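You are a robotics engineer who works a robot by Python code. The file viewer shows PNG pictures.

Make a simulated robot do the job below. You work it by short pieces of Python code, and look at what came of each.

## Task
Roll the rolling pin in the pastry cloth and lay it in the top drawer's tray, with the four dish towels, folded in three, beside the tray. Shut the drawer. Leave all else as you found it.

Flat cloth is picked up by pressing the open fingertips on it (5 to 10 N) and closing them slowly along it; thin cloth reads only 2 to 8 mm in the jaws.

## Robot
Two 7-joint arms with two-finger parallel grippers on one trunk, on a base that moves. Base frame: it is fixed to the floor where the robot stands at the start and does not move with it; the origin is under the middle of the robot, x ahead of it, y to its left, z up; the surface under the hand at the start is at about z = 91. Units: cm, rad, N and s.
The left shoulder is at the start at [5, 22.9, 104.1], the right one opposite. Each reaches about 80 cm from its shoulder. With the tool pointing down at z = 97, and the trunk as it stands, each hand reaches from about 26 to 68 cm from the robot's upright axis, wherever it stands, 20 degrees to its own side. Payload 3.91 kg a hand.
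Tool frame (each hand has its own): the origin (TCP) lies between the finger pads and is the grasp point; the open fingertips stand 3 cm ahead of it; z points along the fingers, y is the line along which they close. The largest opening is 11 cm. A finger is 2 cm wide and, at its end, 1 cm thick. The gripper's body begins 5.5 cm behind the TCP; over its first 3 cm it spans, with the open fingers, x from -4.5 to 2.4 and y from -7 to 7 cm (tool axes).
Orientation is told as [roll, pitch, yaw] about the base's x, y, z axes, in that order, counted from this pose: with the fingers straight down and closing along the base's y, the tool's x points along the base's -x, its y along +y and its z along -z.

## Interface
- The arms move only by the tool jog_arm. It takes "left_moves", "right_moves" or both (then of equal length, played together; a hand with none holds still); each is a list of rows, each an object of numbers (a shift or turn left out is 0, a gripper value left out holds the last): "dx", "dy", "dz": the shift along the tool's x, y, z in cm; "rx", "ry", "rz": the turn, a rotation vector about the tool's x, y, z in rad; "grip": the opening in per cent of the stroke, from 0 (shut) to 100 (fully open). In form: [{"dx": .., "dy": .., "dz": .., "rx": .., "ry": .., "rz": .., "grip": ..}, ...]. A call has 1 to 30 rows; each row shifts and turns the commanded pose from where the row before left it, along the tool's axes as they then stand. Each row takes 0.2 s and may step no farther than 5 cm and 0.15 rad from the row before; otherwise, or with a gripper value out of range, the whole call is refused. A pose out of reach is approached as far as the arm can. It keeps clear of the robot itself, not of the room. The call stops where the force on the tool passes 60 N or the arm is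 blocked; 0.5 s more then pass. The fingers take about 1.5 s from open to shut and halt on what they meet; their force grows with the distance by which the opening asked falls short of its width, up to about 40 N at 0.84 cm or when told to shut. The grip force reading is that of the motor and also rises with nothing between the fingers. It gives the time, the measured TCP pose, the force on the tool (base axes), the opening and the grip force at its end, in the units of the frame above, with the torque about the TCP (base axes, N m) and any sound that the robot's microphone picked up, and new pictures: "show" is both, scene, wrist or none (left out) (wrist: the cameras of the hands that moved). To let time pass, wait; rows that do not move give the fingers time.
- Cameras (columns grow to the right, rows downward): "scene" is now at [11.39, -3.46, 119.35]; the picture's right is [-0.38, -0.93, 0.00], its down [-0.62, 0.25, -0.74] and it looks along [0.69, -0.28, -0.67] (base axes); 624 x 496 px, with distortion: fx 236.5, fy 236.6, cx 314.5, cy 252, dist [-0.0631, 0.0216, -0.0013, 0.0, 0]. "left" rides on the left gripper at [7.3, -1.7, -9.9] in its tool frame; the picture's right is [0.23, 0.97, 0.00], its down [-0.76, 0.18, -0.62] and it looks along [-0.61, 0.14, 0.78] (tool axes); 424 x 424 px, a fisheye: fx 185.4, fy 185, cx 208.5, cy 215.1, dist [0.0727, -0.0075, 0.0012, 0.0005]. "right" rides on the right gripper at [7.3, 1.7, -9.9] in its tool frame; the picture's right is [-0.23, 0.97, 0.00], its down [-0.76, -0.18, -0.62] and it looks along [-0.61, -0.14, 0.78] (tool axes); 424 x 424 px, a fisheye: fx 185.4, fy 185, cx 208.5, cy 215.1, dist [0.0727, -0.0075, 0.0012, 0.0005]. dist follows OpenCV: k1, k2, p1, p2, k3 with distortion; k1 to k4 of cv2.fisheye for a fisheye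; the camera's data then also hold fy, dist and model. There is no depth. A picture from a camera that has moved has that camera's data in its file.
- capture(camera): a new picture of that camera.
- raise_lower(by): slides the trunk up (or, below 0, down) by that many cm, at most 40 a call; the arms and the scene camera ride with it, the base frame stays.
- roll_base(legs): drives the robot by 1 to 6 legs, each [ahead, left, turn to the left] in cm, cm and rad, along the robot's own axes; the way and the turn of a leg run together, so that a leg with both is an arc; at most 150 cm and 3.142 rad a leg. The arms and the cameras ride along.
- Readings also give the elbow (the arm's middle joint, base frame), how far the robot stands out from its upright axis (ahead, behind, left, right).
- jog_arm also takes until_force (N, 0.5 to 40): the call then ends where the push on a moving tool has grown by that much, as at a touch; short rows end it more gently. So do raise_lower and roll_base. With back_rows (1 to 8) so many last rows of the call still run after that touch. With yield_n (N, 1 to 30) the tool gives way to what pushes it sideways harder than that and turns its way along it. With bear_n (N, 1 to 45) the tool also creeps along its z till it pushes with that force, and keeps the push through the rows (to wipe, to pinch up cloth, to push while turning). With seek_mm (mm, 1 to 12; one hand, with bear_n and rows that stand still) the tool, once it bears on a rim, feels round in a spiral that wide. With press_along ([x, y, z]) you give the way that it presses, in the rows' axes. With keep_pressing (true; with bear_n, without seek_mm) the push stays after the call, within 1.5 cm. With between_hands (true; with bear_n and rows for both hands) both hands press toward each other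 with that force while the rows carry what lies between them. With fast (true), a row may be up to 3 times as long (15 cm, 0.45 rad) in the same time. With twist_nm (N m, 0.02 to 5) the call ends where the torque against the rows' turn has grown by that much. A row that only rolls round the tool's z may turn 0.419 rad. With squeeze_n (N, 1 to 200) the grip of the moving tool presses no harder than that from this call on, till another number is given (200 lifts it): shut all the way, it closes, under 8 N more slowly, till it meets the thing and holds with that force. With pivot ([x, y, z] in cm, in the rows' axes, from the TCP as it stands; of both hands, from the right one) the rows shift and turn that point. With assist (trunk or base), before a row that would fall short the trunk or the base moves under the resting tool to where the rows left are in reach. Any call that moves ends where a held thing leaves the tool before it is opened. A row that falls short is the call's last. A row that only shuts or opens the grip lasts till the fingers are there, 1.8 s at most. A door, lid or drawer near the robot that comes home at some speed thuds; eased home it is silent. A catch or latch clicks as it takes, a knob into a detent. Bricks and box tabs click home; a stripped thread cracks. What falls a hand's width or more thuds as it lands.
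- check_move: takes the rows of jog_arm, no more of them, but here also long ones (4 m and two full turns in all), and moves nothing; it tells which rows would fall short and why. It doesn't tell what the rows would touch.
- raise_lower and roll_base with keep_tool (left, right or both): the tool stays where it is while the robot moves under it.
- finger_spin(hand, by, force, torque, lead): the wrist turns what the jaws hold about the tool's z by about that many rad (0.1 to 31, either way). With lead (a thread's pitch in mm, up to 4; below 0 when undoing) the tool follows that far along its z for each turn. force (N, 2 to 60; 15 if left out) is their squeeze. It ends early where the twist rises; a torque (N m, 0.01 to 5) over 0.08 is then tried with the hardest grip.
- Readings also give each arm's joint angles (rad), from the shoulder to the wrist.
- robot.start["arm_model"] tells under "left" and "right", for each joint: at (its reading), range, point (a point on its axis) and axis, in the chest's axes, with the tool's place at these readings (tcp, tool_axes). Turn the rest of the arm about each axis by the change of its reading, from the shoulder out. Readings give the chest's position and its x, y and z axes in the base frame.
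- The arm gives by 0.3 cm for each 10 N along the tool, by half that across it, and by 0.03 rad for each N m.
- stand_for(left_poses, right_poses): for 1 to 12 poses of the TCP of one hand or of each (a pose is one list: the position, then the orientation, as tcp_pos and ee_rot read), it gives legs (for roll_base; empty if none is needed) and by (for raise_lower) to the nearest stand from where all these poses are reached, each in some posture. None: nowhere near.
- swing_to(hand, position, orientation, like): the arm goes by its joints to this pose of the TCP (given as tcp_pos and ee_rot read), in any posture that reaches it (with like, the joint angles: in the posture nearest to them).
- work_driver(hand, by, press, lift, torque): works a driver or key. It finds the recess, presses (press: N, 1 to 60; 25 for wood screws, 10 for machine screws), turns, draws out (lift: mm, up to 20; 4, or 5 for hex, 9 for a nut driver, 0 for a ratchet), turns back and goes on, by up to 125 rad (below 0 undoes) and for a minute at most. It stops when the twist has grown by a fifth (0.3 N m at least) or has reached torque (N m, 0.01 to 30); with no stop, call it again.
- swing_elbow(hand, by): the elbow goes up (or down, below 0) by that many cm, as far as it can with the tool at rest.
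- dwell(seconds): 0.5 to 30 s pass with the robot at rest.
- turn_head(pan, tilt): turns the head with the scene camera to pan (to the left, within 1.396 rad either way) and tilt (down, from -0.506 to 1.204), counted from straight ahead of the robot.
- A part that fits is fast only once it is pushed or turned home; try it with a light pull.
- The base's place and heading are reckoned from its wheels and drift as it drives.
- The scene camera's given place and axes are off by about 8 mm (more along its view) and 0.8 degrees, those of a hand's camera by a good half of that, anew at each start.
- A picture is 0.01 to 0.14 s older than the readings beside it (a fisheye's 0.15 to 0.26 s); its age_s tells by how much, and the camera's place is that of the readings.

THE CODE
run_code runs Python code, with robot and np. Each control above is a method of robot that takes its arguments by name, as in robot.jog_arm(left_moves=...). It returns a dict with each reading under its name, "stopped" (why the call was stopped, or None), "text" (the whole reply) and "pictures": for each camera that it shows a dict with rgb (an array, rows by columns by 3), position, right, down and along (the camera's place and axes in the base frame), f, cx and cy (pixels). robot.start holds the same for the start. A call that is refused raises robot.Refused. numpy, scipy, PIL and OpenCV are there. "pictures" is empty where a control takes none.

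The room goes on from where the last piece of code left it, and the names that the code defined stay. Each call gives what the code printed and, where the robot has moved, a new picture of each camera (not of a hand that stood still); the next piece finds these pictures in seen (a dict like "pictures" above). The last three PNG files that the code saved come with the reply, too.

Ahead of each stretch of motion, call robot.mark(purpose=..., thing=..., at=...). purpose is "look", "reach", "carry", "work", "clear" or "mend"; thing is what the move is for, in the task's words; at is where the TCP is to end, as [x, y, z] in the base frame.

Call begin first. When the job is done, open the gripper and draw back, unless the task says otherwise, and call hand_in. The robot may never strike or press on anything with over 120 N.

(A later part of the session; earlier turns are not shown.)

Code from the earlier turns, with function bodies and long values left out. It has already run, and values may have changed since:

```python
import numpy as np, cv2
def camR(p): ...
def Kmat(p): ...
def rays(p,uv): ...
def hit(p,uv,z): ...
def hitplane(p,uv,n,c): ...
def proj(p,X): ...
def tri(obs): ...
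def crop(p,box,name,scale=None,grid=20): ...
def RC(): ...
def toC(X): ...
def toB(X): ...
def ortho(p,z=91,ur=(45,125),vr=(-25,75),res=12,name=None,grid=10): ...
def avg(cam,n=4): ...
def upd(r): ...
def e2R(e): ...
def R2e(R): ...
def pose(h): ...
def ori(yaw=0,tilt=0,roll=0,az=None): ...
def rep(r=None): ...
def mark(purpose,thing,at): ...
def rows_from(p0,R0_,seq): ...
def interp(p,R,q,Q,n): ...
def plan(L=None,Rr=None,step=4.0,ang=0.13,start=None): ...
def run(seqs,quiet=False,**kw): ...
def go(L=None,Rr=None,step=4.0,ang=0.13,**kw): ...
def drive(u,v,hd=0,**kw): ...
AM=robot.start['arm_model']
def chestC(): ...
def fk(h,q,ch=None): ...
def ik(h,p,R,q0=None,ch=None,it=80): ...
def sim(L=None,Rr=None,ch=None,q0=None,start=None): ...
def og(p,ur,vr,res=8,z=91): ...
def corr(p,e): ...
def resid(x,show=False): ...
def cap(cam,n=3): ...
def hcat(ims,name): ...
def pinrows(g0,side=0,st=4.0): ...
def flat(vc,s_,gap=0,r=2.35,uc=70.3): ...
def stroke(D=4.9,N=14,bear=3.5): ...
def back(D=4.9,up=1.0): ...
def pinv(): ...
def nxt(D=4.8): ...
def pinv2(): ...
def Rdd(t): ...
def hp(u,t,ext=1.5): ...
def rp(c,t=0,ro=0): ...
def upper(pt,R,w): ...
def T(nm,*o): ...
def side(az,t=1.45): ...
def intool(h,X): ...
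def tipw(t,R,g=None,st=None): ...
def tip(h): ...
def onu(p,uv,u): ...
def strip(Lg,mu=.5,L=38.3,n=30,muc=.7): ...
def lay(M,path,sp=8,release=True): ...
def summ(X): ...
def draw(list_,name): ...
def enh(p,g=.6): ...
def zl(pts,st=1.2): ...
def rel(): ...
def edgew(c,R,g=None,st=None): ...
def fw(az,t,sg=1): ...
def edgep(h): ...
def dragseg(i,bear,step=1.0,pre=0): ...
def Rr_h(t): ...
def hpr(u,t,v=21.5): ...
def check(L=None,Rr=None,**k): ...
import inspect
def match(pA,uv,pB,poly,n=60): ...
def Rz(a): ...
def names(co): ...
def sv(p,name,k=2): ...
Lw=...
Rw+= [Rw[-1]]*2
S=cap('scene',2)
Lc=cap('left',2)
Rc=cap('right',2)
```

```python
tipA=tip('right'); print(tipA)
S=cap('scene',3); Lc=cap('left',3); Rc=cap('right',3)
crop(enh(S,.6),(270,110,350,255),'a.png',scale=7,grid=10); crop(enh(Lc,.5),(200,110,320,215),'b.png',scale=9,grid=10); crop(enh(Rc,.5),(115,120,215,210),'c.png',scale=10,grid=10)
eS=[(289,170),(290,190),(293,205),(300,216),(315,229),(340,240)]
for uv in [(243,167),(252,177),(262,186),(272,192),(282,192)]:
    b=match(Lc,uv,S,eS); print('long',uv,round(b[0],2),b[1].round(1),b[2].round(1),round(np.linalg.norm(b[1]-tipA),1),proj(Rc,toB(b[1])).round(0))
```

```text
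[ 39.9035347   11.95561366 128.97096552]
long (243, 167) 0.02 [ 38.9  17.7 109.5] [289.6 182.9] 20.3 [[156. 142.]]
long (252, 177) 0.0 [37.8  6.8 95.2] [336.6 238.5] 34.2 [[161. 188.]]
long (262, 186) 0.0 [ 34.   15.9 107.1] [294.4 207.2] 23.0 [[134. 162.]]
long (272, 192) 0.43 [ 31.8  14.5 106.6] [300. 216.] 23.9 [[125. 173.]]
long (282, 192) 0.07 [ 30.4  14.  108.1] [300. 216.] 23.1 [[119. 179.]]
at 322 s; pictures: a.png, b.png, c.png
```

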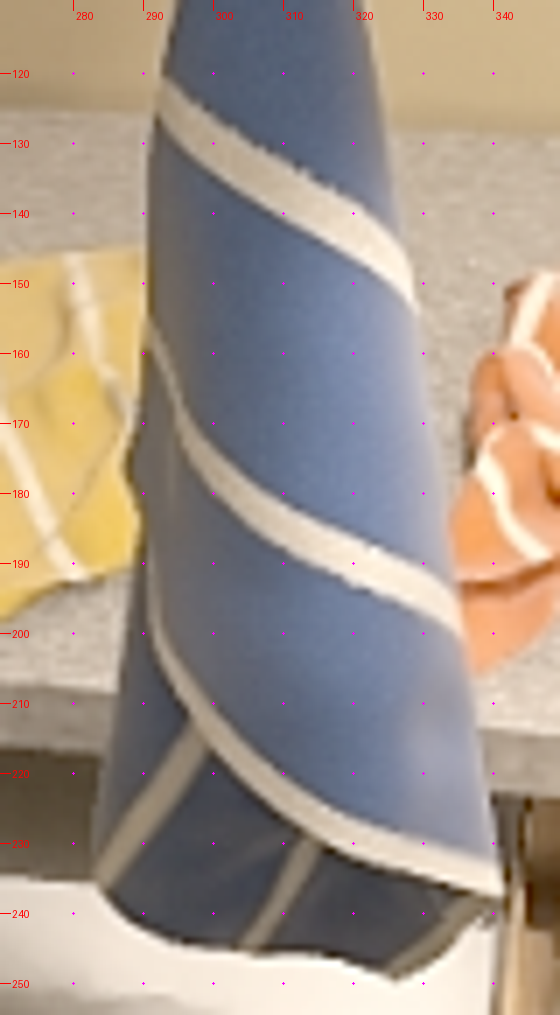

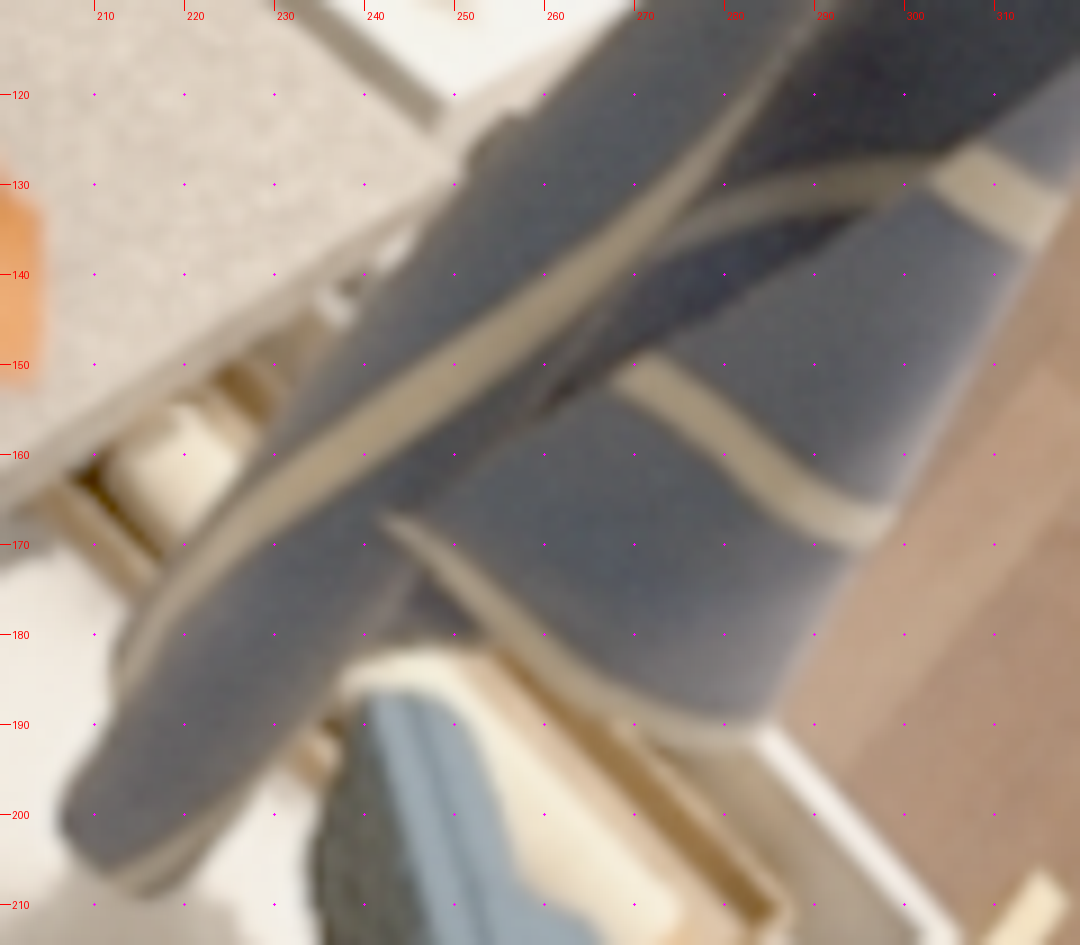

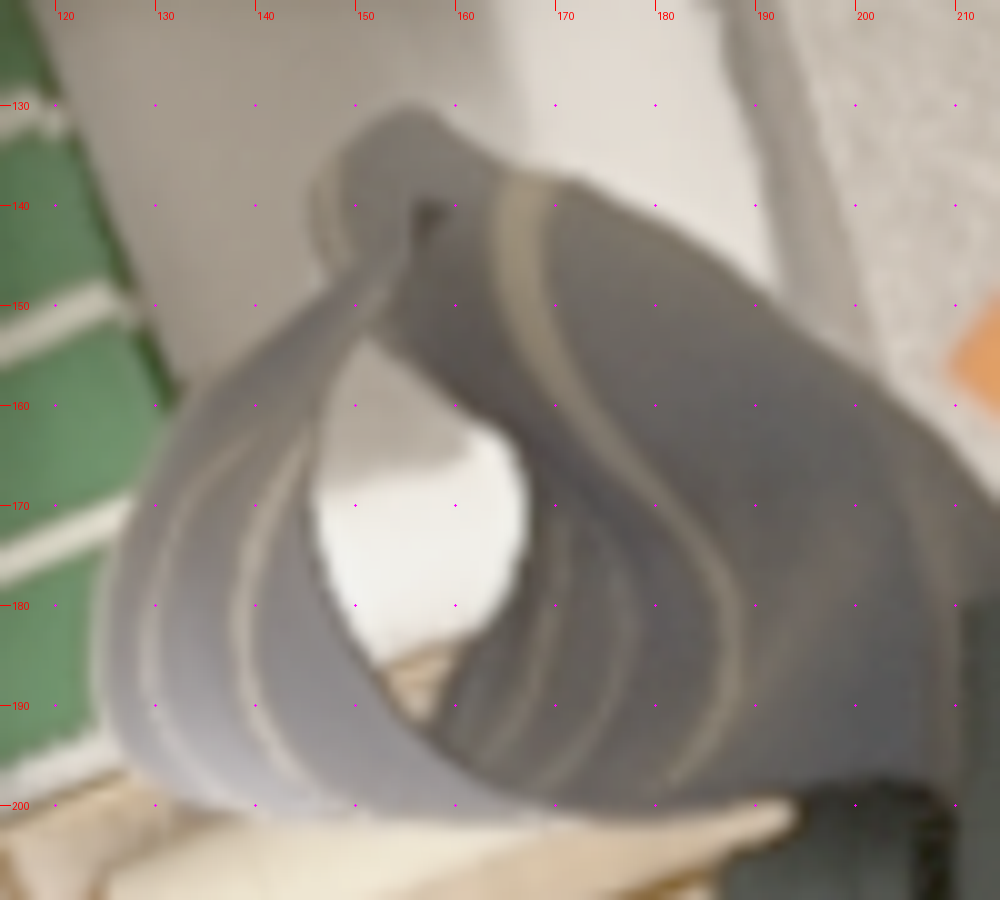

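```python
print(chestC())
RLn=ori(np.pi/2,tilt=.35,az=-np.pi/2); RRn=ori(-np.pi/2,tilt=.1,az=np.pi/2)
pp=[(25,117),(38,104),(23.3,89),(36,79.5)]
for b in [(-15,0),(-18,1),(-20,4.5)]:
  for cz in [112,120]:
    print('base',b,'chest',cz)
    sim([tipw([x,33.5,z],RLn) for x,z in pp],[tipw([x,9.2,z],RRn) for x,z in pp],ch=(np.array([b[0],b[1],cz]),np.eye(3)))
```

```text
(array([-14.55723785,   4.93854496, 124.53      ]), array([[ 9.99967037e-01,  4.16357590e-03, -1.31881752e-04],
       [-4.16357590e-03,  9.99967037e-01,  5.10607828e-05],
       [ 1.00000000e-04,  0.00000000e+00,  1.00000000e+00]]))
base (-15, 0) chest 112
l [ 25.  35. 120.] err 0.0 0.00 q [ 2.22  1.14 -1.59  1.52 -0.96  1.97 -0.95] elb [  2.  50. 121.] wr [ 25.  41. 138.] maxv 52
l [ 38.  35. 107.] err 0.0 0.00 q [ 1.9   0.93 -1.7   1.18 -1.1   1.68 -1.26] elb [  9.  47. 118.] wr [ 38.  41. 125.] maxv 50
l [23. 35. 92.] err 0.0 0.00 q [ 1.73  1.44 -1.82  1.93 -1.27  1.32 -1.13] elb [ -4.  53. 112.] wr [ 23.  41. 110.] maxv 53
l [36. 35. 82.] err 0.0 0.00 q [ 1.51  0.99 -1.88  1.31 -1.14  1.14 -1.4 ] elb [  9.  48. 110.] wr [ 36.  41. 100.] maxv 51
r [ 25.   9. 120.] err 0.0 0.00 q [ 2.5  -0.09 -2.    1.15 -0.5   1.52 -0.52] elb [  9. -18. 136.] wr [ 25.   7. 139.] maxv -18
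r [ 38.   9. 107.] err 0.0 0.00 q [ 2.09 -0.24 -2.17  0.75 -0.64  1.45 -0.77] elb [ 16. -14. 126.] wr [ 38.   7. 126.] maxv -14
r [23.  9. 92.] err 0.0 0.00 q [ 2.2  -0.18 -2.27  1.63 -0.75  0.79 -0.31] elb [ 15. -16. 129.] wr [ 23.   7. 111.] maxv -16
r [36.  9. 82.] err 0.0 0.00 q [ 1.75 -0.26 -2.38  0.97 -0.78  0.95 -0.66] elb [ 19. -14. 116.] wr [ 36.   7. 101.] maxv -14
base (-15, 0) chest 120
l [ 25.  35. 120.] err 0.0 0.00 q [ 2.09  1.27 -1.64  1.7  -1.03  1.8  -0.99] elb [ -0.  52. 125.] wr [ 25.  41. 138.] maxv 53
l [ 38.  35. 107.] err 0.0 0.00 q [ 1.78  0.98 -1.76  1.27 -1.12  1.5  -1.3 ] elb [  9.  47. 124.] wr [ 38.  41. 125.] maxv 51
l [23. 35. 92.] err 0.0 0.00 q [ 1.58  1.39 -1.91  1.88 -1.33  1.1  -1.2 ] elb [ -3.  53. 119.] wr [ 23.  41. 110.] maxv 53
l [36. 35. 82.] err 0.0 0.00 q [ 1.35  0.9  -1.9   1.16 -1.09  1.   -1.52] elb [ 10.  46. 115.] wr [ 36.  41. 100.] maxv 50
r [ 25.   9. 120.] err 0.0 0.00 q [ 2.43 -0.06 -2.05  1.37 -0.56  1.3  -0.47] elb [ 11. -19. 143.] wr [ 25.   7. 139.] maxv -19
r [ 38.   9. 107.] err 0.0 0.00 q [ 2.   -0.22 -2.23  0.89 -0.68  1.26 -0.73] elb [ 18. -15. 131.] wr [ 38.   7. 126.] maxv -15
r [23.  9. 92.] err 0.0 0.00 q [ 2.05 -0.28 -2.39  1.59 -0.83  0.64 -0.27] elb [ 17. -13. 132.] wr [ 23.   7. 111.] maxv -13
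r [36.  9. 82.] err 0.0 0.00 q [ 1.53 -0.32 -2.45  0.78 -0.83  0.9  -0.71] elb [ 19. -12. 117.] wr [ 36.   7. 101.] maxv -12
base (-18, 1) chest 112
l [ 25.  35. 120.] err 0.0 0.00 q [ 2.19  1.05 -1.61  1.41 -0.98  1.94 -0.99] elb [  1.  50. 122.] wr [ 25.  41. 138.] maxv 53
l [ 38.  35. 107.] err 0.0 0.00 q [ 1.88  0.81 -1.7   1.01 -1.1   1.68 -1.31] elb [  9.  45. 119.] wr [ 38.  41. 125.] maxv 49
l [23. 35. 92.] err 0.0 0.00 q [ 1.71  1.33 -1.81  1.84 -1.25  1.31 -1.13] elb [ -4.  54. 113.] wr [ 23.  41. 110.] maxv 54
l [36. 35. 82.] err 0.0 0.00 q [ 1.48  0.88 -1.83  1.16 -1.12  1.17 -1.43] elb [  8.  47. 110.] wr [ 36.  41. 100.] maxv 51
r [ 25.   9. 120.] err 0.0 0.00 q [ 2.44 -0.1  -2.02  1.05 -0.52  1.56 -0.59] elb [  7. -17. 135.] wr [ 25.   7. 139.] maxv -17
r [ 38.   9. 107.] err 0.0 0.00 q [ 1.99 -0.31 -2.19  0.47 -0.66  1.56 -0.89] elb [ 14. -11. 123.] wr [ 38.   7. 126.] maxv -11
r [23.  9. 92.] err 0.0 0.00 q [ 2.15 -0.15 -2.28  1.55 -0.76  0.84 -0.39] elb [ 13. -16. 128.] wr [ 23.   7. 111.] maxv -15
r [36.  9. 82.] err 0.0 0.00 q [ 1.67 -0.27 -2.36  0.79 -0.78  1.03 -0.77] elb [ 17. -12. 114.] wr [ 36.   7. 101.] maxv -12
base (-18, 1) chest 120
l [ 25.  35. 120.] err 0.0 0.00 q [ 2.07  1.17 -1.66  1.6  -1.04  1.77 -1.02] elb [ -1.  52. 127.] wr [ 25.  41. 138.] maxv 53
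l [ 38.  35. 107.] err 0.0 0.00 q [ 1.76  0.86 -1.75  1.11 -1.1   1.51 -1.34] elb [  8.  46. 124.] wr [ 38.  41. 125.] maxv 51
l [23. 35. 92.] err 0.0 0.00 q [ 1.56  1.29 -1.89  1.78 -1.3   1.1  -1.2 ] elb [ -3.  53. 119.] wr [ 23.  41. 110.] maxv 53
l [36. 35. 82.] err 0.0 0.00 q [ 1.32  0.79 -1.85  0.99 -1.07  1.05 -1.56] elb [  9.  44. 114.] wr [ 36.  41. 100.] maxv 50
r [ 25.   9. 120.] err 0.0 0.00 q [ 2.38 -0.06 -2.07  1.28 -0.58  1.34 -0.54] elb [  9. -18. 142.] wr [ 25.   7. 139.] maxv -18
r [ 38.   9. 107.] err 0.0 0.00 q [ 1.92 -0.26 -2.24  0.67 -0.69  1.36 -0.83] elb [ 15. -12. 129.] wr [ 38.   7. 126.] maxv -12
r [23.  9. 92.] err 0.0 0.00 q [ 2.   -0.23 -2.39  1.5  -0.84  0.7  -0.36] elb [ 15. -14. 131.] wr [ 23.   7. 111.] maxv -14
r [36.  9. 82.] err 0.0 0.00 q [ 1.43 -0.34 -2.42  0.54 -0.82  1.01 -0.85] elb [ 15. -10. 115.] wr [ 36.   7. 101.] maxv -10
base (-20, 4.5) chest 112
l [ 25.  35. 120.] err 0.0 0.00 q [ 2.17  0.96 -1.62  1.39 -0.97  1.88 -0.95] elb [  1.  52. 123.] wr [ 25.  41. 138.] maxv 56
l [ 38.  35. 107.] err 0.0 0.00 q [ 1.87  0.71 -1.7   0.94 -1.08  1.66 -1.29] elb [  9.  46. 119.] wr [ 38.  41. 125.] maxv 51
l [23. 35. 92.] err 0.0 0.00 q [ 1.71  1.22 -1.81  1.82 -1.25  1.27 -1.05] elb [ -3.  56. 113.] wr [ 23.  41. 110.] maxv 56
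l [36. 35. 82.] err 0.0 0.00 q [ 1.47  0.78 -1.81  1.1  -1.13  1.17 -1.39] elb [  8.  48. 109.] wr [ 36.  41. 100.] maxv 53
r [ 25.   9. 120.] err 0.0 0.00 q [ 2.43 -0.02 -2.06  1.07 -0.55  1.57 -0.66] elb [  6. -16. 135.] wr [ 25.   7. 139.] maxv -16
r [ 38.   9. 107.] err 0.0 0.00 q [ 1.97 -0.26 -2.2   0.45 -0.68  1.58 -0.96] elb [ 13.  -9. 122.] wr [ 38.   7. 126.] maxv -9
r [23.  9. 92.] err 0.0 0.00 q [ 2.14 -0.05 -2.31  1.57 -0.79  0.85 -0.45] elb [ 12. -15. 127.] wr [ 23.   7. 111.] maxv -14
r [36.  9. 82.] err 0.0 0.00 q [ 1.66 -0.19 -2.35  0.78 -0.8   1.05 -0.84] elb [ 15. -11. 113.] wr [ 36.   7. 101.] maxv -11
base (-20, 4.5) chest 120
l [ 25.  35. 120.] err 0.0 0.00 q [ 2.06  1.07 -1.67  1.58 -1.03  1.71 -0.97] elb [ -0.  54. 128.] wr [ 25.  41. 138.] maxv 56
l [ 38.  35. 107.] err 0.0 0.00 q [ 1.75  0.76 -1.75  1.04 -1.09  1.49 -1.31] elb [  9.  47. 124.] wr [ 38.  41. 125.] maxv 52
l [23. 35. 92.] err 0.0 0.00 q [ 1.56  1.18 -1.89  1.76 -1.31  1.07 -1.11] elb [ -1.  55. 119.] wr [ 23.  41. 110.] maxv 55
l [36. 35. 82.] err 0.0 0.00 q [ 1.32  0.69 -1.83  0.92 -1.08  1.06 -1.51] elb [  9.  46. 113.] wr [ 36.  41. 100.] maxv 52
r [ 25.   9. 120.] err 0.0 0.00 q [ 2.37  0.02 -2.11  1.3  -0.6   1.35 -0.6 ] elb [  7. -17. 142.] wr [ 25.   7. 139.] maxv -17
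r [ 38.   9. 107.] err 0.0 0.00 q [ 1.9  -0.2  -2.24  0.65 -0.71  1.37 -0.9 ] elb [ 14. -11. 129.] wr [ 38.   7. 126.] maxv -11
r [23.  9. 92.] err 0.0 0.00 q [ 1.99 -0.13 -2.41  1.53 -0.87  0.71 -0.42] elb [ 14. -13. 131.] wr [ 23.   7. 111.] maxv -13
r [36.  9. 82.] err 0.0 0.00 q [ 1.43 -0.27 -2.39  0.53 -0.83  1.02 -0.93] elb [ 14.  -9. 114.] wr [ 36.   7. 101.] maxv -9
at 322 s; pictures: none, as the robot has not moved
```

```python
mark('reach','blue dish towel second corner',[28,27,108])
r=drive(-15,0)
Rw=[tipw([42,10,129],ori(-.3,tilt=.8,az=-.1))]
Lw=[([28,27,108],fw(-.75,1.45),44)]
sim(Lw,Rw); r=check(Lw,Rw)
```

```text
left C [ 35.11  30.07 125.71] z [ 0.52 -0.66 -0.54] y [-0.78 -0.62  0.  ] w 4.83 gf 0.1 F [0.5 4.9 0.1] elb [ -2.  53. 128.] q [ 1.96  1.36 -1.65  1.77 -0.94  0.96 -0.56]
right C [ 38.39   6.47 131.63] z [ 0.42  0.23 -0.88] y [ 0.91 -0.05  0.42] w 0.19 gf 39.6 F [ 0.4 -0.5 -0.2] elb [ 11. -21. 148.] q [ 2.44 -0.02 -2.14  1.17 -0.78  1.09 -0.62]
base [-14.7  -0.1] -0.007 chest 124.52 t 323.6 out [56.0, 30.0, 59.0, 30.0]
  | stops so far: 1
l [ 28.  27. 108.] err 0.0 0.00 q [ 2.01  1.61 -2.53  2.15  0.8   0.32 -2.73] elb [ -9.  54. 123.] wr [ 14.  40. 110.] maxv 54
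r [ 40.  10. 131.] err 0.0 0.00 q [ 2.47 -0.26 -2.16  1.13 -1.21  1.14 -1.6 ] elb [ 10. -13. 147.] wr [ 26.  12. 144.] maxv -13
every row is in reach
at 324 s; pictures: scene, right, left
```

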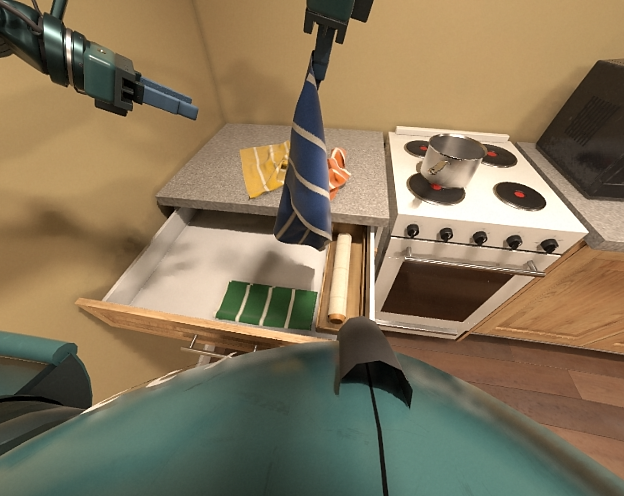

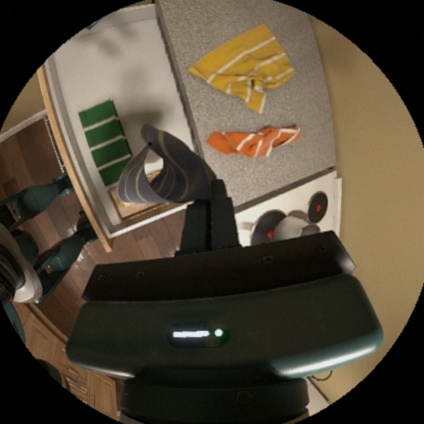

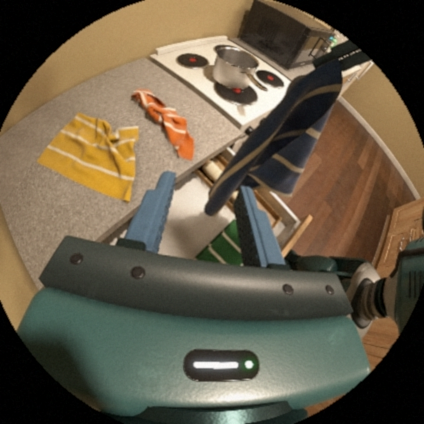

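```python
Lw=[([32,27,112],fw(-.9,1.2),44)]
mark('reach','blue dish towel second corner',Lw[0][0])
r=go(Lw,Rw,ang=.09)
r=robot.dwell(seconds=3)
tipA=tip('right')
S=cap('scene',2); Lc=cap('left',2); Rc=cap('right',2)
crop(enh(S,.7),(230,40,370,270),'a.png',scale=4.5,grid=20); crop(enh(Lc,.6),(130,0,370,240),'b.png',scale=4,grid=20); crop(enh(Rc,.6),(100,110,300,260),'c.png',scale=5,grid=20)
```

```text
left C [ 31.97  27.06 111.95] z [ 0.58 -0.73 -0.37] y [-0.78 -0.62 -0.  ] w 4.83 gf 0.1 F [1.  5.5 1.2] elb [ -6.  54. 124.] q [ 1.57  1.51 -1.76  2.01 -0.63  0.42 -1.13]
right C [ 39.93  10.22 131.09] z [ 0.71 -0.07 -0.7 ] y [0.23 0.96 0.14] w 0.19 gf 40.2 F [ 0.2 -0.2 -0.3] elb [ 11. -14. 146.] q [ 2.41 -0.23 -2.07  1.12 -1.32  1.2  -1.58]
base [-14.7  -0.1] -0.007 chest 124.56 t 328.3 out [58.0, 30.0, 60.0, 30.0]
  | left joints allow a turn about the tool's z of: [1.92, -4.189]
  | right joints allow a turn about the tool's z of: [3.665, -1.396]
  | stops so far: 1
at 332 s; pictures: scene, right, left, a.png, b.png, c.png
```

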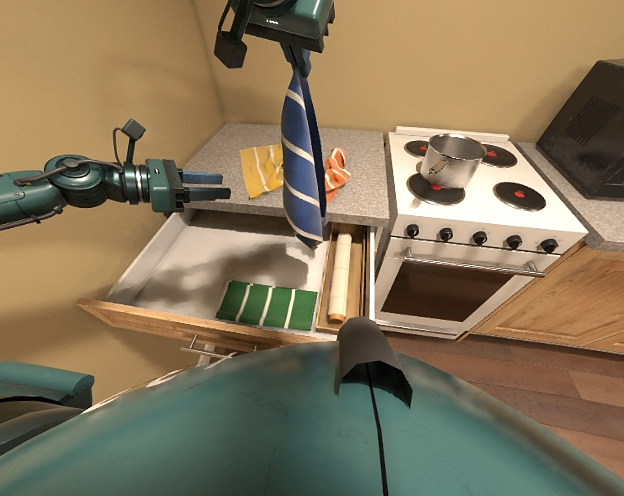

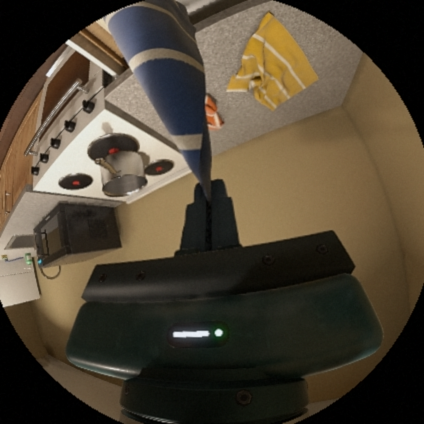

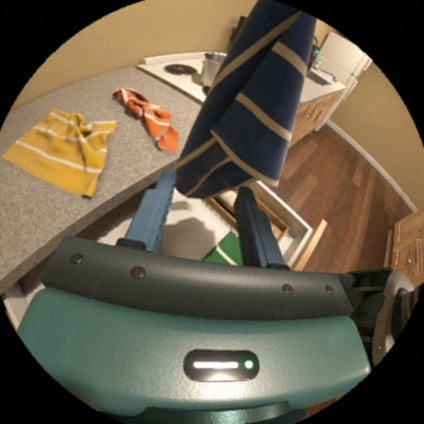

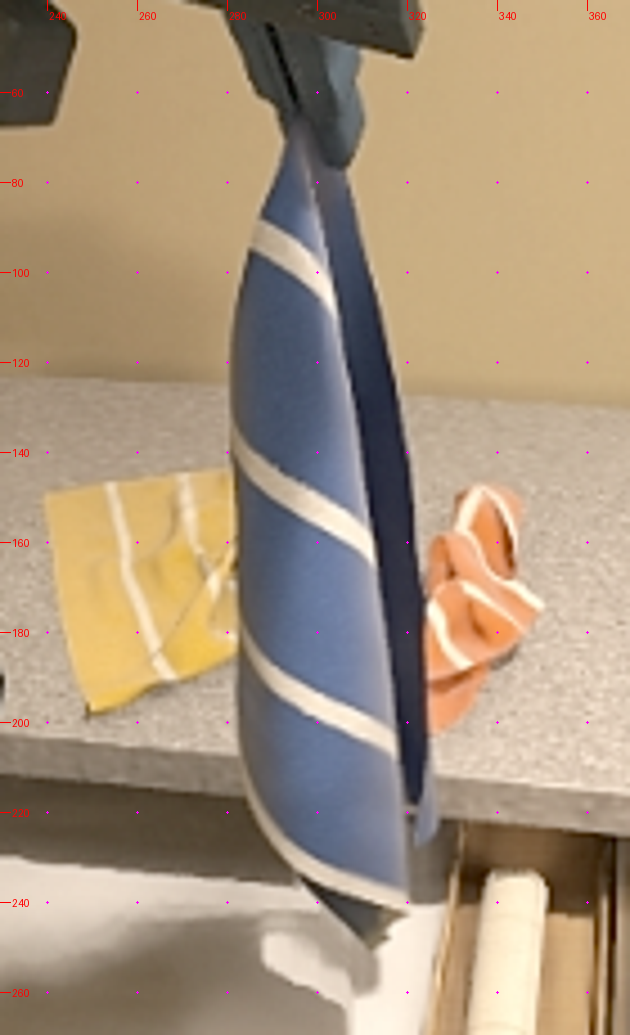

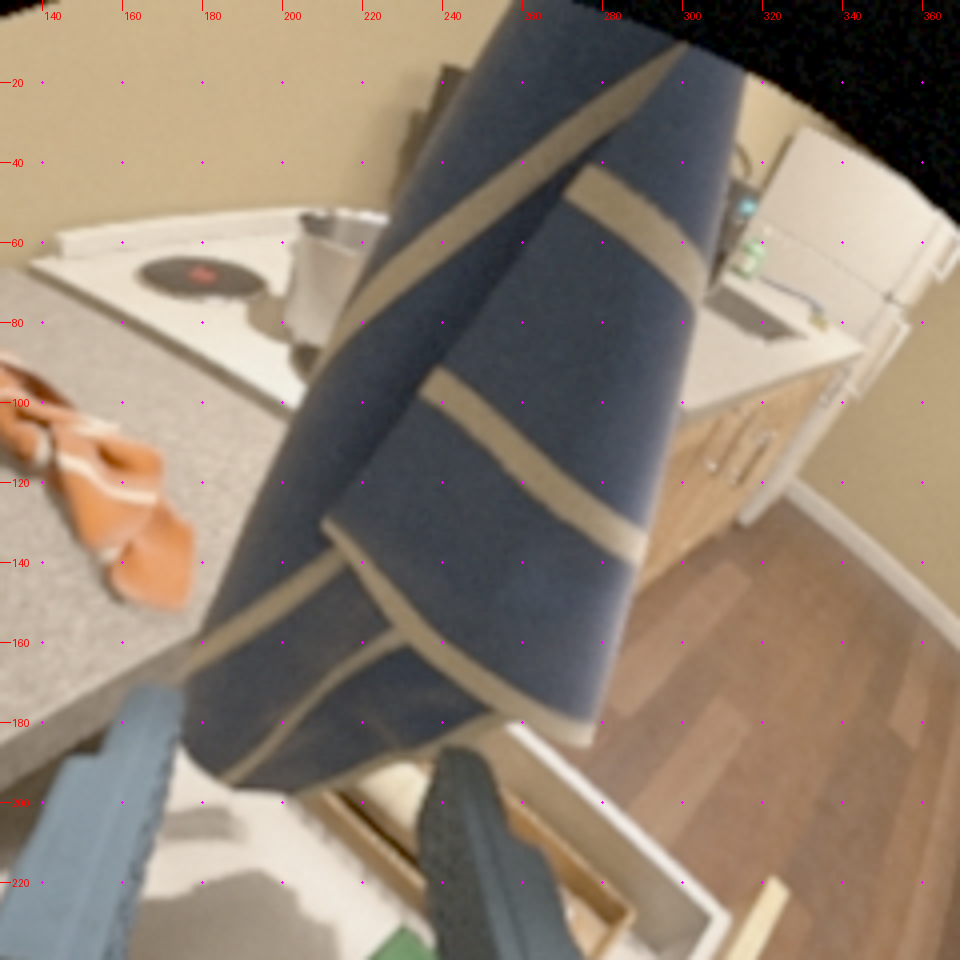

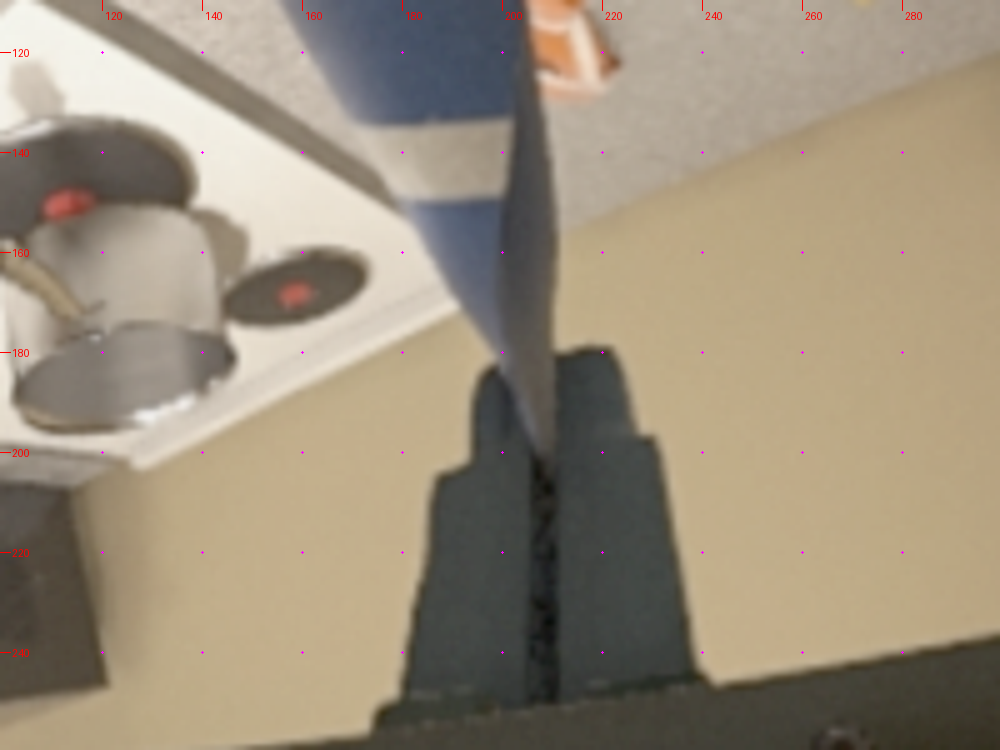

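```python
S=cap('scene',3); Lc=cap('left',3); Rc=cap('right',3)
crop(enh(Rc,.6),(95,0,235,130),'c.png',scale=7,grid=10)
eS=[(282,150),(282.5,200),(285,217),(295,233),(319,242)]
for uv in [(210,130),(222,147),(238,166),(255,178),(275,186)]:
    b=match(Lc,uv,S,eS); print('long',uv,round(b[0],2),b[1].round(1),b[2].round(1),round(np.linalg.norm(b[1]-tipA),1),proj(Rc,toB(b[1])).round(0))
print(AM['right']['range'] if 'right' in AM else AM.keys())
RRc=pose('right')[1]
for tp_ in [[40,14,129],[34,16,128]]:
  sim(None,[tipw(tp_,Rz(d)@RRc) for d in (.5,1.,1.5,2.,2.4)])
```

```text
long (210, 130) 0.04 [ 41.3  15.4 107.7] [282.3 182.2] 21.9 [[195.  22.]]
long (222, 147) 0.03 [ 39.   15.  106.2] [282.4 194.1] 23.5 [[181.   6.]]
long (238, 166) 0.02 [ 36.   14.1 104.5] [283.8 208.9] 25.5 [[159. -12.]]
long (255, 178) 0.01 [ 33.3  12.8 103.7] [287.2 220.5] 26.9 [[136. -24.]]
long (275, 186) 0.0 [ 30.5  10.5 103. ] [295.4 233.2] 28.5 [[105. -29.]]
[[-1.15192, 2.96706], [-0.40143, 2.56563], [-2.56563, 2.56563], [0.03491, 2.51327], [-2.86234, 2.86234], [-2.00713, 2.00713], [-3.00197, 3.00197]]
r [ 38.  13. 131.] err 0.0 0.00 q [ 2.36 -0.06 -1.95  1.31 -1.35  0.94 -1.93] elb [ 12. -19. 146.] wr [ 26.   8. 144.] maxv -17
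r [ 39.  12. 131.] err 0.0 0.00 q [ 2.15  0.12 -1.75  1.3  -1.21  0.87 -2.63] elb [ 16. -25. 141.] wr [ 30.   2. 144.] maxv -23
r [ 40.  12. 131.] err 2.3 0.21 q [ 1.81  0.19 -1.3   1.29 -1.37  1.12 -2.96] elb [ 20. -27. 132.] wr [ 33.  -2. 143.] maxv -25
r [ 41.  12. 131.] err 8.5 0.70 q [ 1.46  0.13 -0.8   1.33 -1.59  1.48 -2.96] elb [ 21. -26. 122.] wr [ 35.  -7. 141.] maxv -26
r [ 41.  12. 131.] err 15.8 0.77 q [ 1.28 -0.23 -0.27  1.44 -1.71  1.97 -2.96] elb [ 20. -15. 118.] wr [ 32.  -6. 144.] maxv -15
r [ 32.  15. 130.] err 0.0 0.00 q [ 2.46 -0.09 -1.92  1.48 -1.37  0.94 -1.73] elb [ 10. -18. 148.] wr [ 20.  10. 143.] maxv -17
r [ 33.  14. 130.] err 0.0 0.00 q [ 2.25  0.12 -1.78  1.51 -1.28  0.8  -2.38] elb [ 15. -25. 144.] wr [ 24.   4. 143.] maxv -22
r [ 34.  14. 130.] err 1.8 0.13 q [ 1.53  0.05 -0.86  1.37 -1.72  1.43 -2.96] elb [ 21. -23. 124.] wr [ 31.  -1. 143.] maxv -23
r [ 35.  14. 130.] err 5.1 0.58 q [ 1.42  0.08 -0.78  1.42 -1.59  1.51 -2.96] elb [ 21. -24. 121.] wr [ 32.  -4. 141.] maxv -24
r [ 35.  14. 130.] err 13.6 0.67 q [ 1.23 -0.29 -0.33  1.54 -1.72  1.97 -2.96] elb [ 19. -14. 117.] wr [ 28.  -3. 143.] maxv -14
at 332 s; pictures: c.png
```

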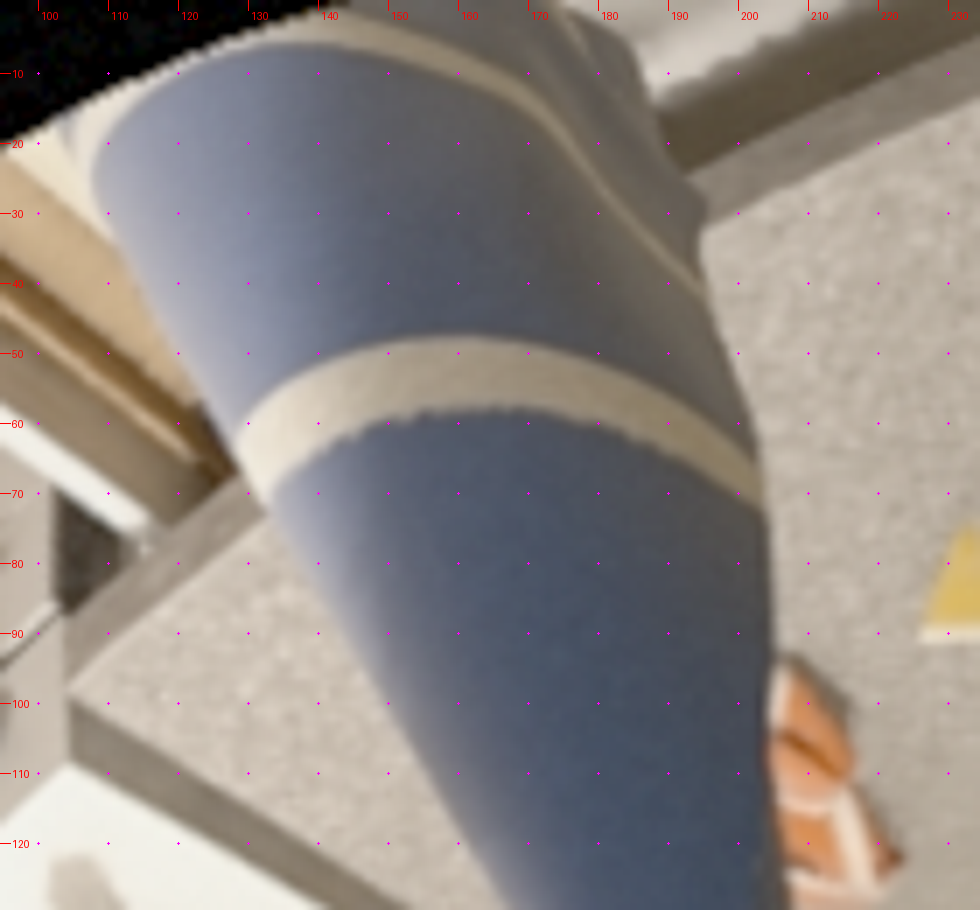

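```python
a_=T('B',(Lc,(210,130)),(Rc,(195,28)))
b_=T('s3',(Lc,(236.5,95)),(Rc,(195.5,42)))
c_=T('s2',(Lc,(274,44)),(Rc,(203,68)))
print(np.linalg.norm(a_-b_),np.linalg.norm(b_-c_))
print(tipA,toC(Lc['position']),toC(Rc['position']))
for X in (a_,b_,c_): print(proj(S,toB(X)))
```

```text
B [ 41.9  15.  107.5] [0.29 0.29] dist to tip 22.1
s3 [ 40.1  14.2 113.5] [0.2 0.2] dist to tip 16.2
s2 [ 38.2  13.8 120.2] [0.11 0.11] dist to tip 10.3
6.301740594442709 7.03572587541153
[ 42.06357132  10.01195957 128.99400429] [ 29.04128153  33.00463739 121.98463861] [ 27.44724524  14.64121864 133.05135222]
[[284.8949659  182.09586115]]
[[283.67466498 161.95459316]]
[[279.54983053 132.0888184 ]]
at 332 s; pictures: none, as the robot has not moved
```

```python
Bc=np.array([41.6,15.2,107.6]); tpn=np.array([36,14,128.5]); dd=1.2
Bn=tpn+Rz(dd)@(Bc-tipA); print(Bn)
Rw=[tipw(tipA+(tpn-tipA)*s,Rz(dd*s)@RRc) for s in (.5,1)]
Rl_=fw(-1.7,1.45)
Lw=[([31,28.5,110],fw(-1.3,1.3),44),(Bn-11*Rl_[:,2]+[0,0,-.5],Rl_,44)]
sim(Lw,Rw); r=check(Lw,Rw)
if 'every row' in r['text']:
    mark('reach','blue dish towel second corner',Lw[-1][0])
    r=go(Lw,Rw,ang=.08)
    r=robot.dwell(seconds=3)
    tipA=tip('right')
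    S=cap('scene',2); Lc=cap('left',2); Rc=cap('right',2)
    crop(enh(S,.7),(210,60,370,290),'a.png',scale=4.5,grid=20); crop(enh(Lc,.6),(110,0,350,240),'b.png',scale=4,grid=20)
    print(proj(S,toB(Bn)),proj(Lc,toB(Bn)))
```

```text
[ 30.99656488  15.44786009 107.10599571]
l [ 31.  28. 110.] err 0.0 0.00 q [ 1.46  1.38 -1.74  1.68 -0.19  0.95 -1.72] elb [ -2.  53. 123.] wr [ 26.  46. 115.] maxv 53
l [ 32.  26. 108.] err 0.0 0.00 q [ 1.37  1.05 -1.74  1.25 -0.08  1.46 -1.92] elb [  7.  49. 121.] wr [ 35.  45. 110.] maxv 49
r [ 37.  11. 131.] err 0.0 0.00 q [ 2.36  0.06 -1.93  1.44 -1.36  0.88 -2.01] elb [ 13. -23. 146.] wr [ 25.   4. 144.] maxv -19
r [ 35.  12. 131.] err 0.0 0.00 q [ 2.11  0.2  -1.68  1.42 -1.14  0.87 -2.81] elb [ 17. -27. 140.] wr [ 29.  -0. 144.] maxv -26
every row is in reach
left C [ 32.47  26.26 108.03] z [-0.13 -0.98 -0.11] y [-0.99  0.14 -0.  ] w 4.83 gf 0.1 F [ 0.5  4.7 -1.7] elb [  7.  49. 121.] q [ 1.37  1.04 -1.74  1.24 -0.07  1.47 -1.92]
right C [ 35.01  12.07 130.55] z [ 0.32  0.64 -0.7 ] y [-0.81  0.57  0.14] w 0.19 gf 39.7 F [ 0.4 -0.5  0. ] elb [ 17. -27. 140.] q [ 2.1   0.21 -1.67  1.42 -1.16  0.87 -2.79]
base [-14.7  -0.1] -0.007 chest 124.49 t 335.9 out [54.0, 30.0, 55.0, 33.0]
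  | left joints allow a turn about the tool's z of: [1.222, -5.236]
  | right joints allow a turn about the tool's z of: [6.283, -0.175]
  | stops so far: 1
[[270.10882317 213.90033749]] [[206.78665819 147.99934094]]
at 339 s; pictures: scene, right, left, a.png, b.png
```

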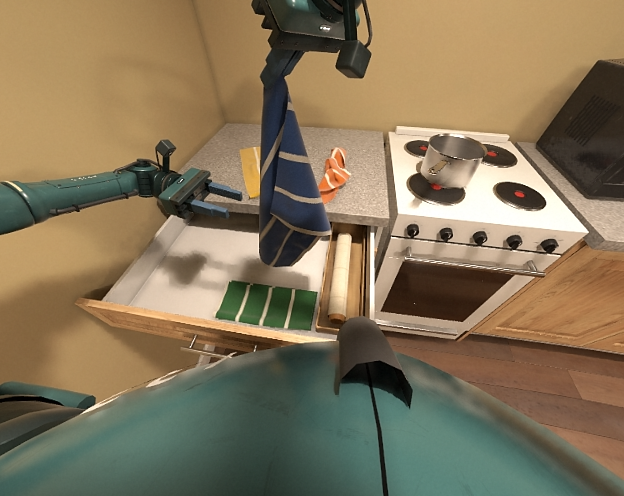

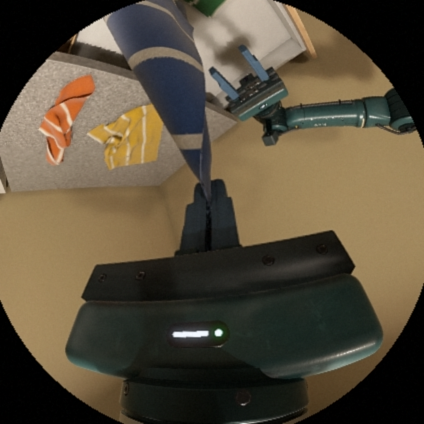

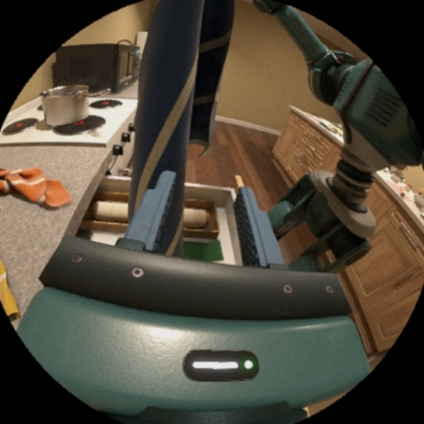

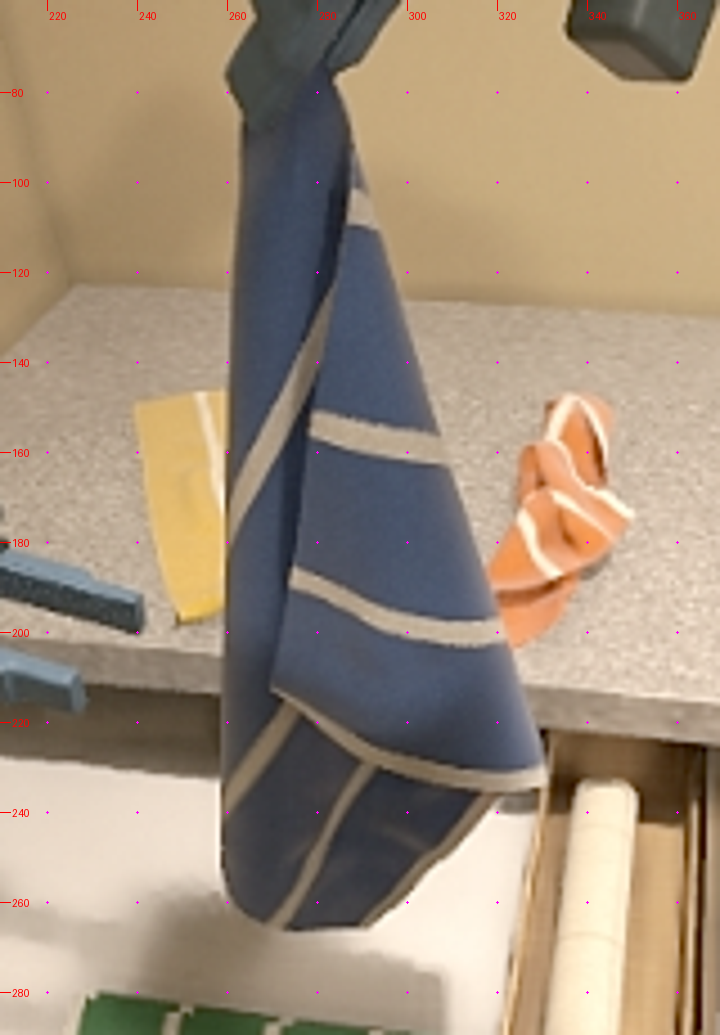

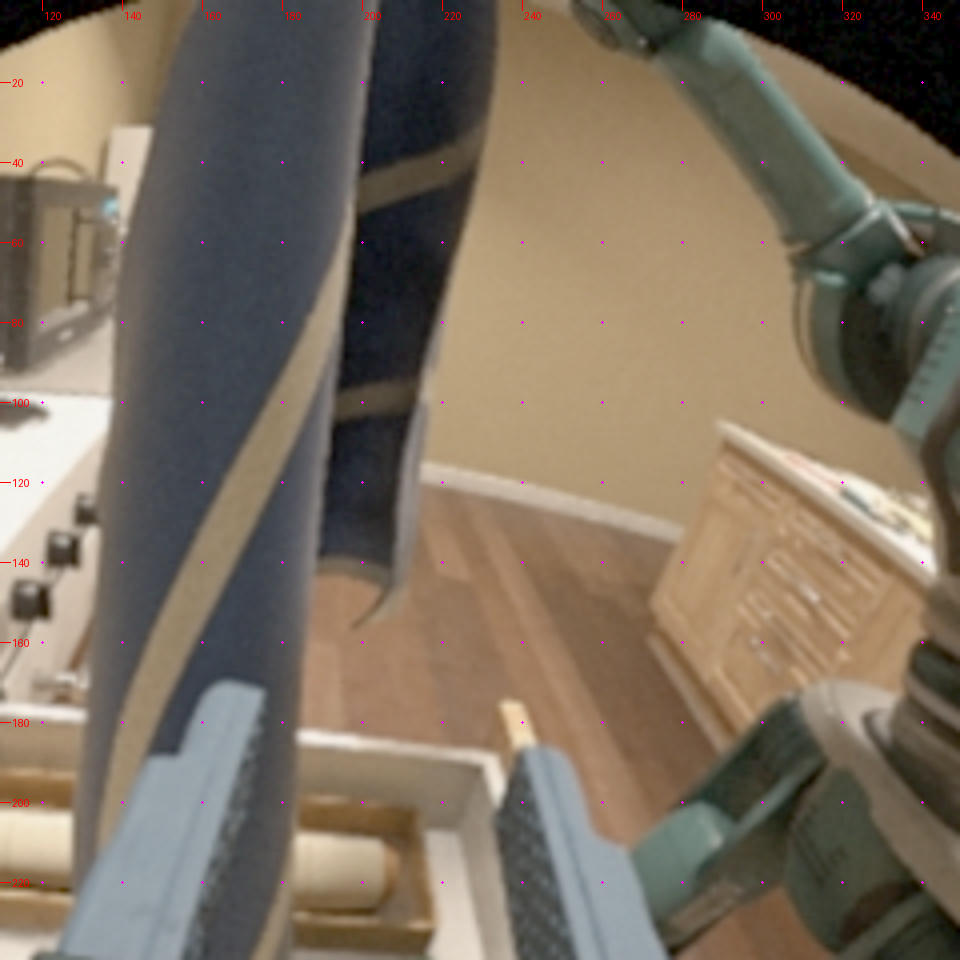

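```python
S=cap('scene',3); Lc=cap('left',3)
crop(enh(Lc,.6),(165,80,245,190),'b.png',scale=9,grid=10)
Bc=T('B',(S,(270,212.5)),(Lc,(198,156))); print(intool('left',Bc))
eL=[(198,156),(205,150),(208,140),(209,120),(213,99),(222,55),(229,35)]
for uv in [(271,205),(272.5,196),(274,187),(278,154)]:
    b=match(S,uv,Lc,eL); print('short',uv,round(b[0],2),b[1].round(1),b[2].round(0),intool('left',b[1]))
eL=[(198,156),(205,154),(210,149),(209,145),(200,142),(189,141)]
for uv in [(277,218),(285,225),(295,231),(310,234)]:
    b=match(S,uv,Lc,eL); print('long',uv,round(b[0],2),b[1].round(1),b[2].round(0),intool('left',b[1]))
# body stripe
eL=[(196,60),(185,90),(170,115),(155,142),(143,170),(136,205)]
for uv in [(280,135),(272,152),(266,166),(261,176)]:
    b=match(S,uv,Lc,eL); print('body',uv,round(b[0],2),b[1].round(1),b[2].round(0),intool('left',b[1]))
pl_,Rl_=pose('left')
for d in (13,16,19,22):
    # body silhouette ray
    X=hitplane(Lc,(186,160),toB(pl_+Rl_[:,2]*(d-10)),toB(Rl_[:,2])) if False else None
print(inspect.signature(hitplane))
```

```text
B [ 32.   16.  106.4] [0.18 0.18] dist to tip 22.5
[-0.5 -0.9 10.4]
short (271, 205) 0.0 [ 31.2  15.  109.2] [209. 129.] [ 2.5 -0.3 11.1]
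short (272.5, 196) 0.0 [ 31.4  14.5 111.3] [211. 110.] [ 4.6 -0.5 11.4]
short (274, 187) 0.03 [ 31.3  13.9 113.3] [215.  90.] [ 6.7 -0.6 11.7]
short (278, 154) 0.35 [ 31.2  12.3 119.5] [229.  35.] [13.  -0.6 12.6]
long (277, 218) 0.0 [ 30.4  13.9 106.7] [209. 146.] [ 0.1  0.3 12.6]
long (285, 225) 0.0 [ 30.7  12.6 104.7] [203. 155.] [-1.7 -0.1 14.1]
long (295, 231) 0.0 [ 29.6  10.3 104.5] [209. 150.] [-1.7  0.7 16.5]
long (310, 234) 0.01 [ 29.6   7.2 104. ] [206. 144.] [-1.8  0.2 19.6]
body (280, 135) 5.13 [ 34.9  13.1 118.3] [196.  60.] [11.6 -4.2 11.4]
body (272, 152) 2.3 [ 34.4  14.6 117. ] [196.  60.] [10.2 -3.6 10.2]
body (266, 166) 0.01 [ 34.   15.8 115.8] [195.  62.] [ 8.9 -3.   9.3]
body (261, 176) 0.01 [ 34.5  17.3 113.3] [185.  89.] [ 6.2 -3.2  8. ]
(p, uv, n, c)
at 339 s; pictures: b.png
```

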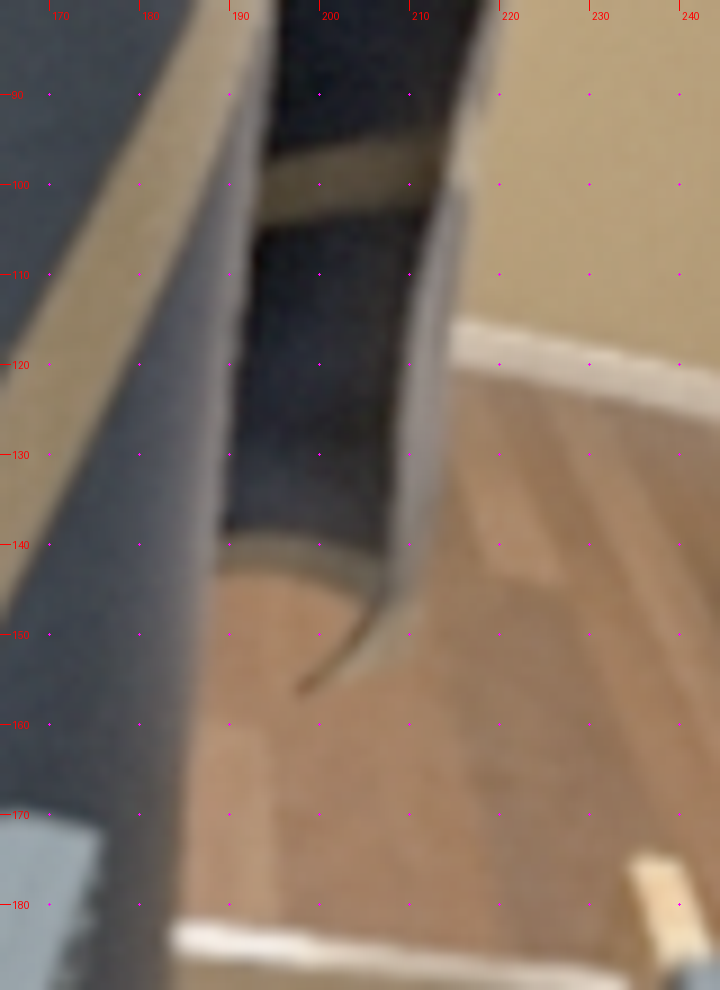

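```python
pl_,Rl_=pose('left')
mark('reach','blue dish towel second corner',pl_+Rl_@[.6,.2,10.1])
r=go([(pl_+Rl_@[.5,.3,3],Rl_,28,1.2),(pl_+Rl_@[.6,.3,6.2],Rl_,28,1.0)],None)
S=cap('scene',2); Lc=cap('left',2)
crop(enh(S,.7),(220,160,340,260),'a.png',scale=7,grid=10); crop(enh(Lc,.6),(150,100,270,230),'b.png',scale=8,grid=10)
```

```text
left C [ 31.35  20.06 107.87] z [-0.13 -0.98 -0.11] y [-0.99  0.14 -0.  ] w 3.12 gf 0.1 F [ 0.5  4.7 -1.6] elb [  7.  48. 121.] q [ 1.38  1.03 -1.76  1.43 -0.06  1.26 -1.92]
right C [ 35.03  12.1  130.56] z [ 0.33  0.64 -0.7 ] y [-0.81  0.57  0.14] w 0.19 gf 39.9 F [ 0.3 -0.3  0. ] elb [ 17. -27. 140.] q [ 2.1   0.21 -1.67  1.42 -1.16  0.87 -2.79]
base [-14.7  -0.1] -0.007 chest 124.5 t 340.8 out [54.0, 30.0, 55.0, 33.0]
  | left joints allow a turn about the tool's z of: [1.222, -5.236]
  | stops so far: 1
at 342 s; pictures: scene, left, a.png, b.png
```

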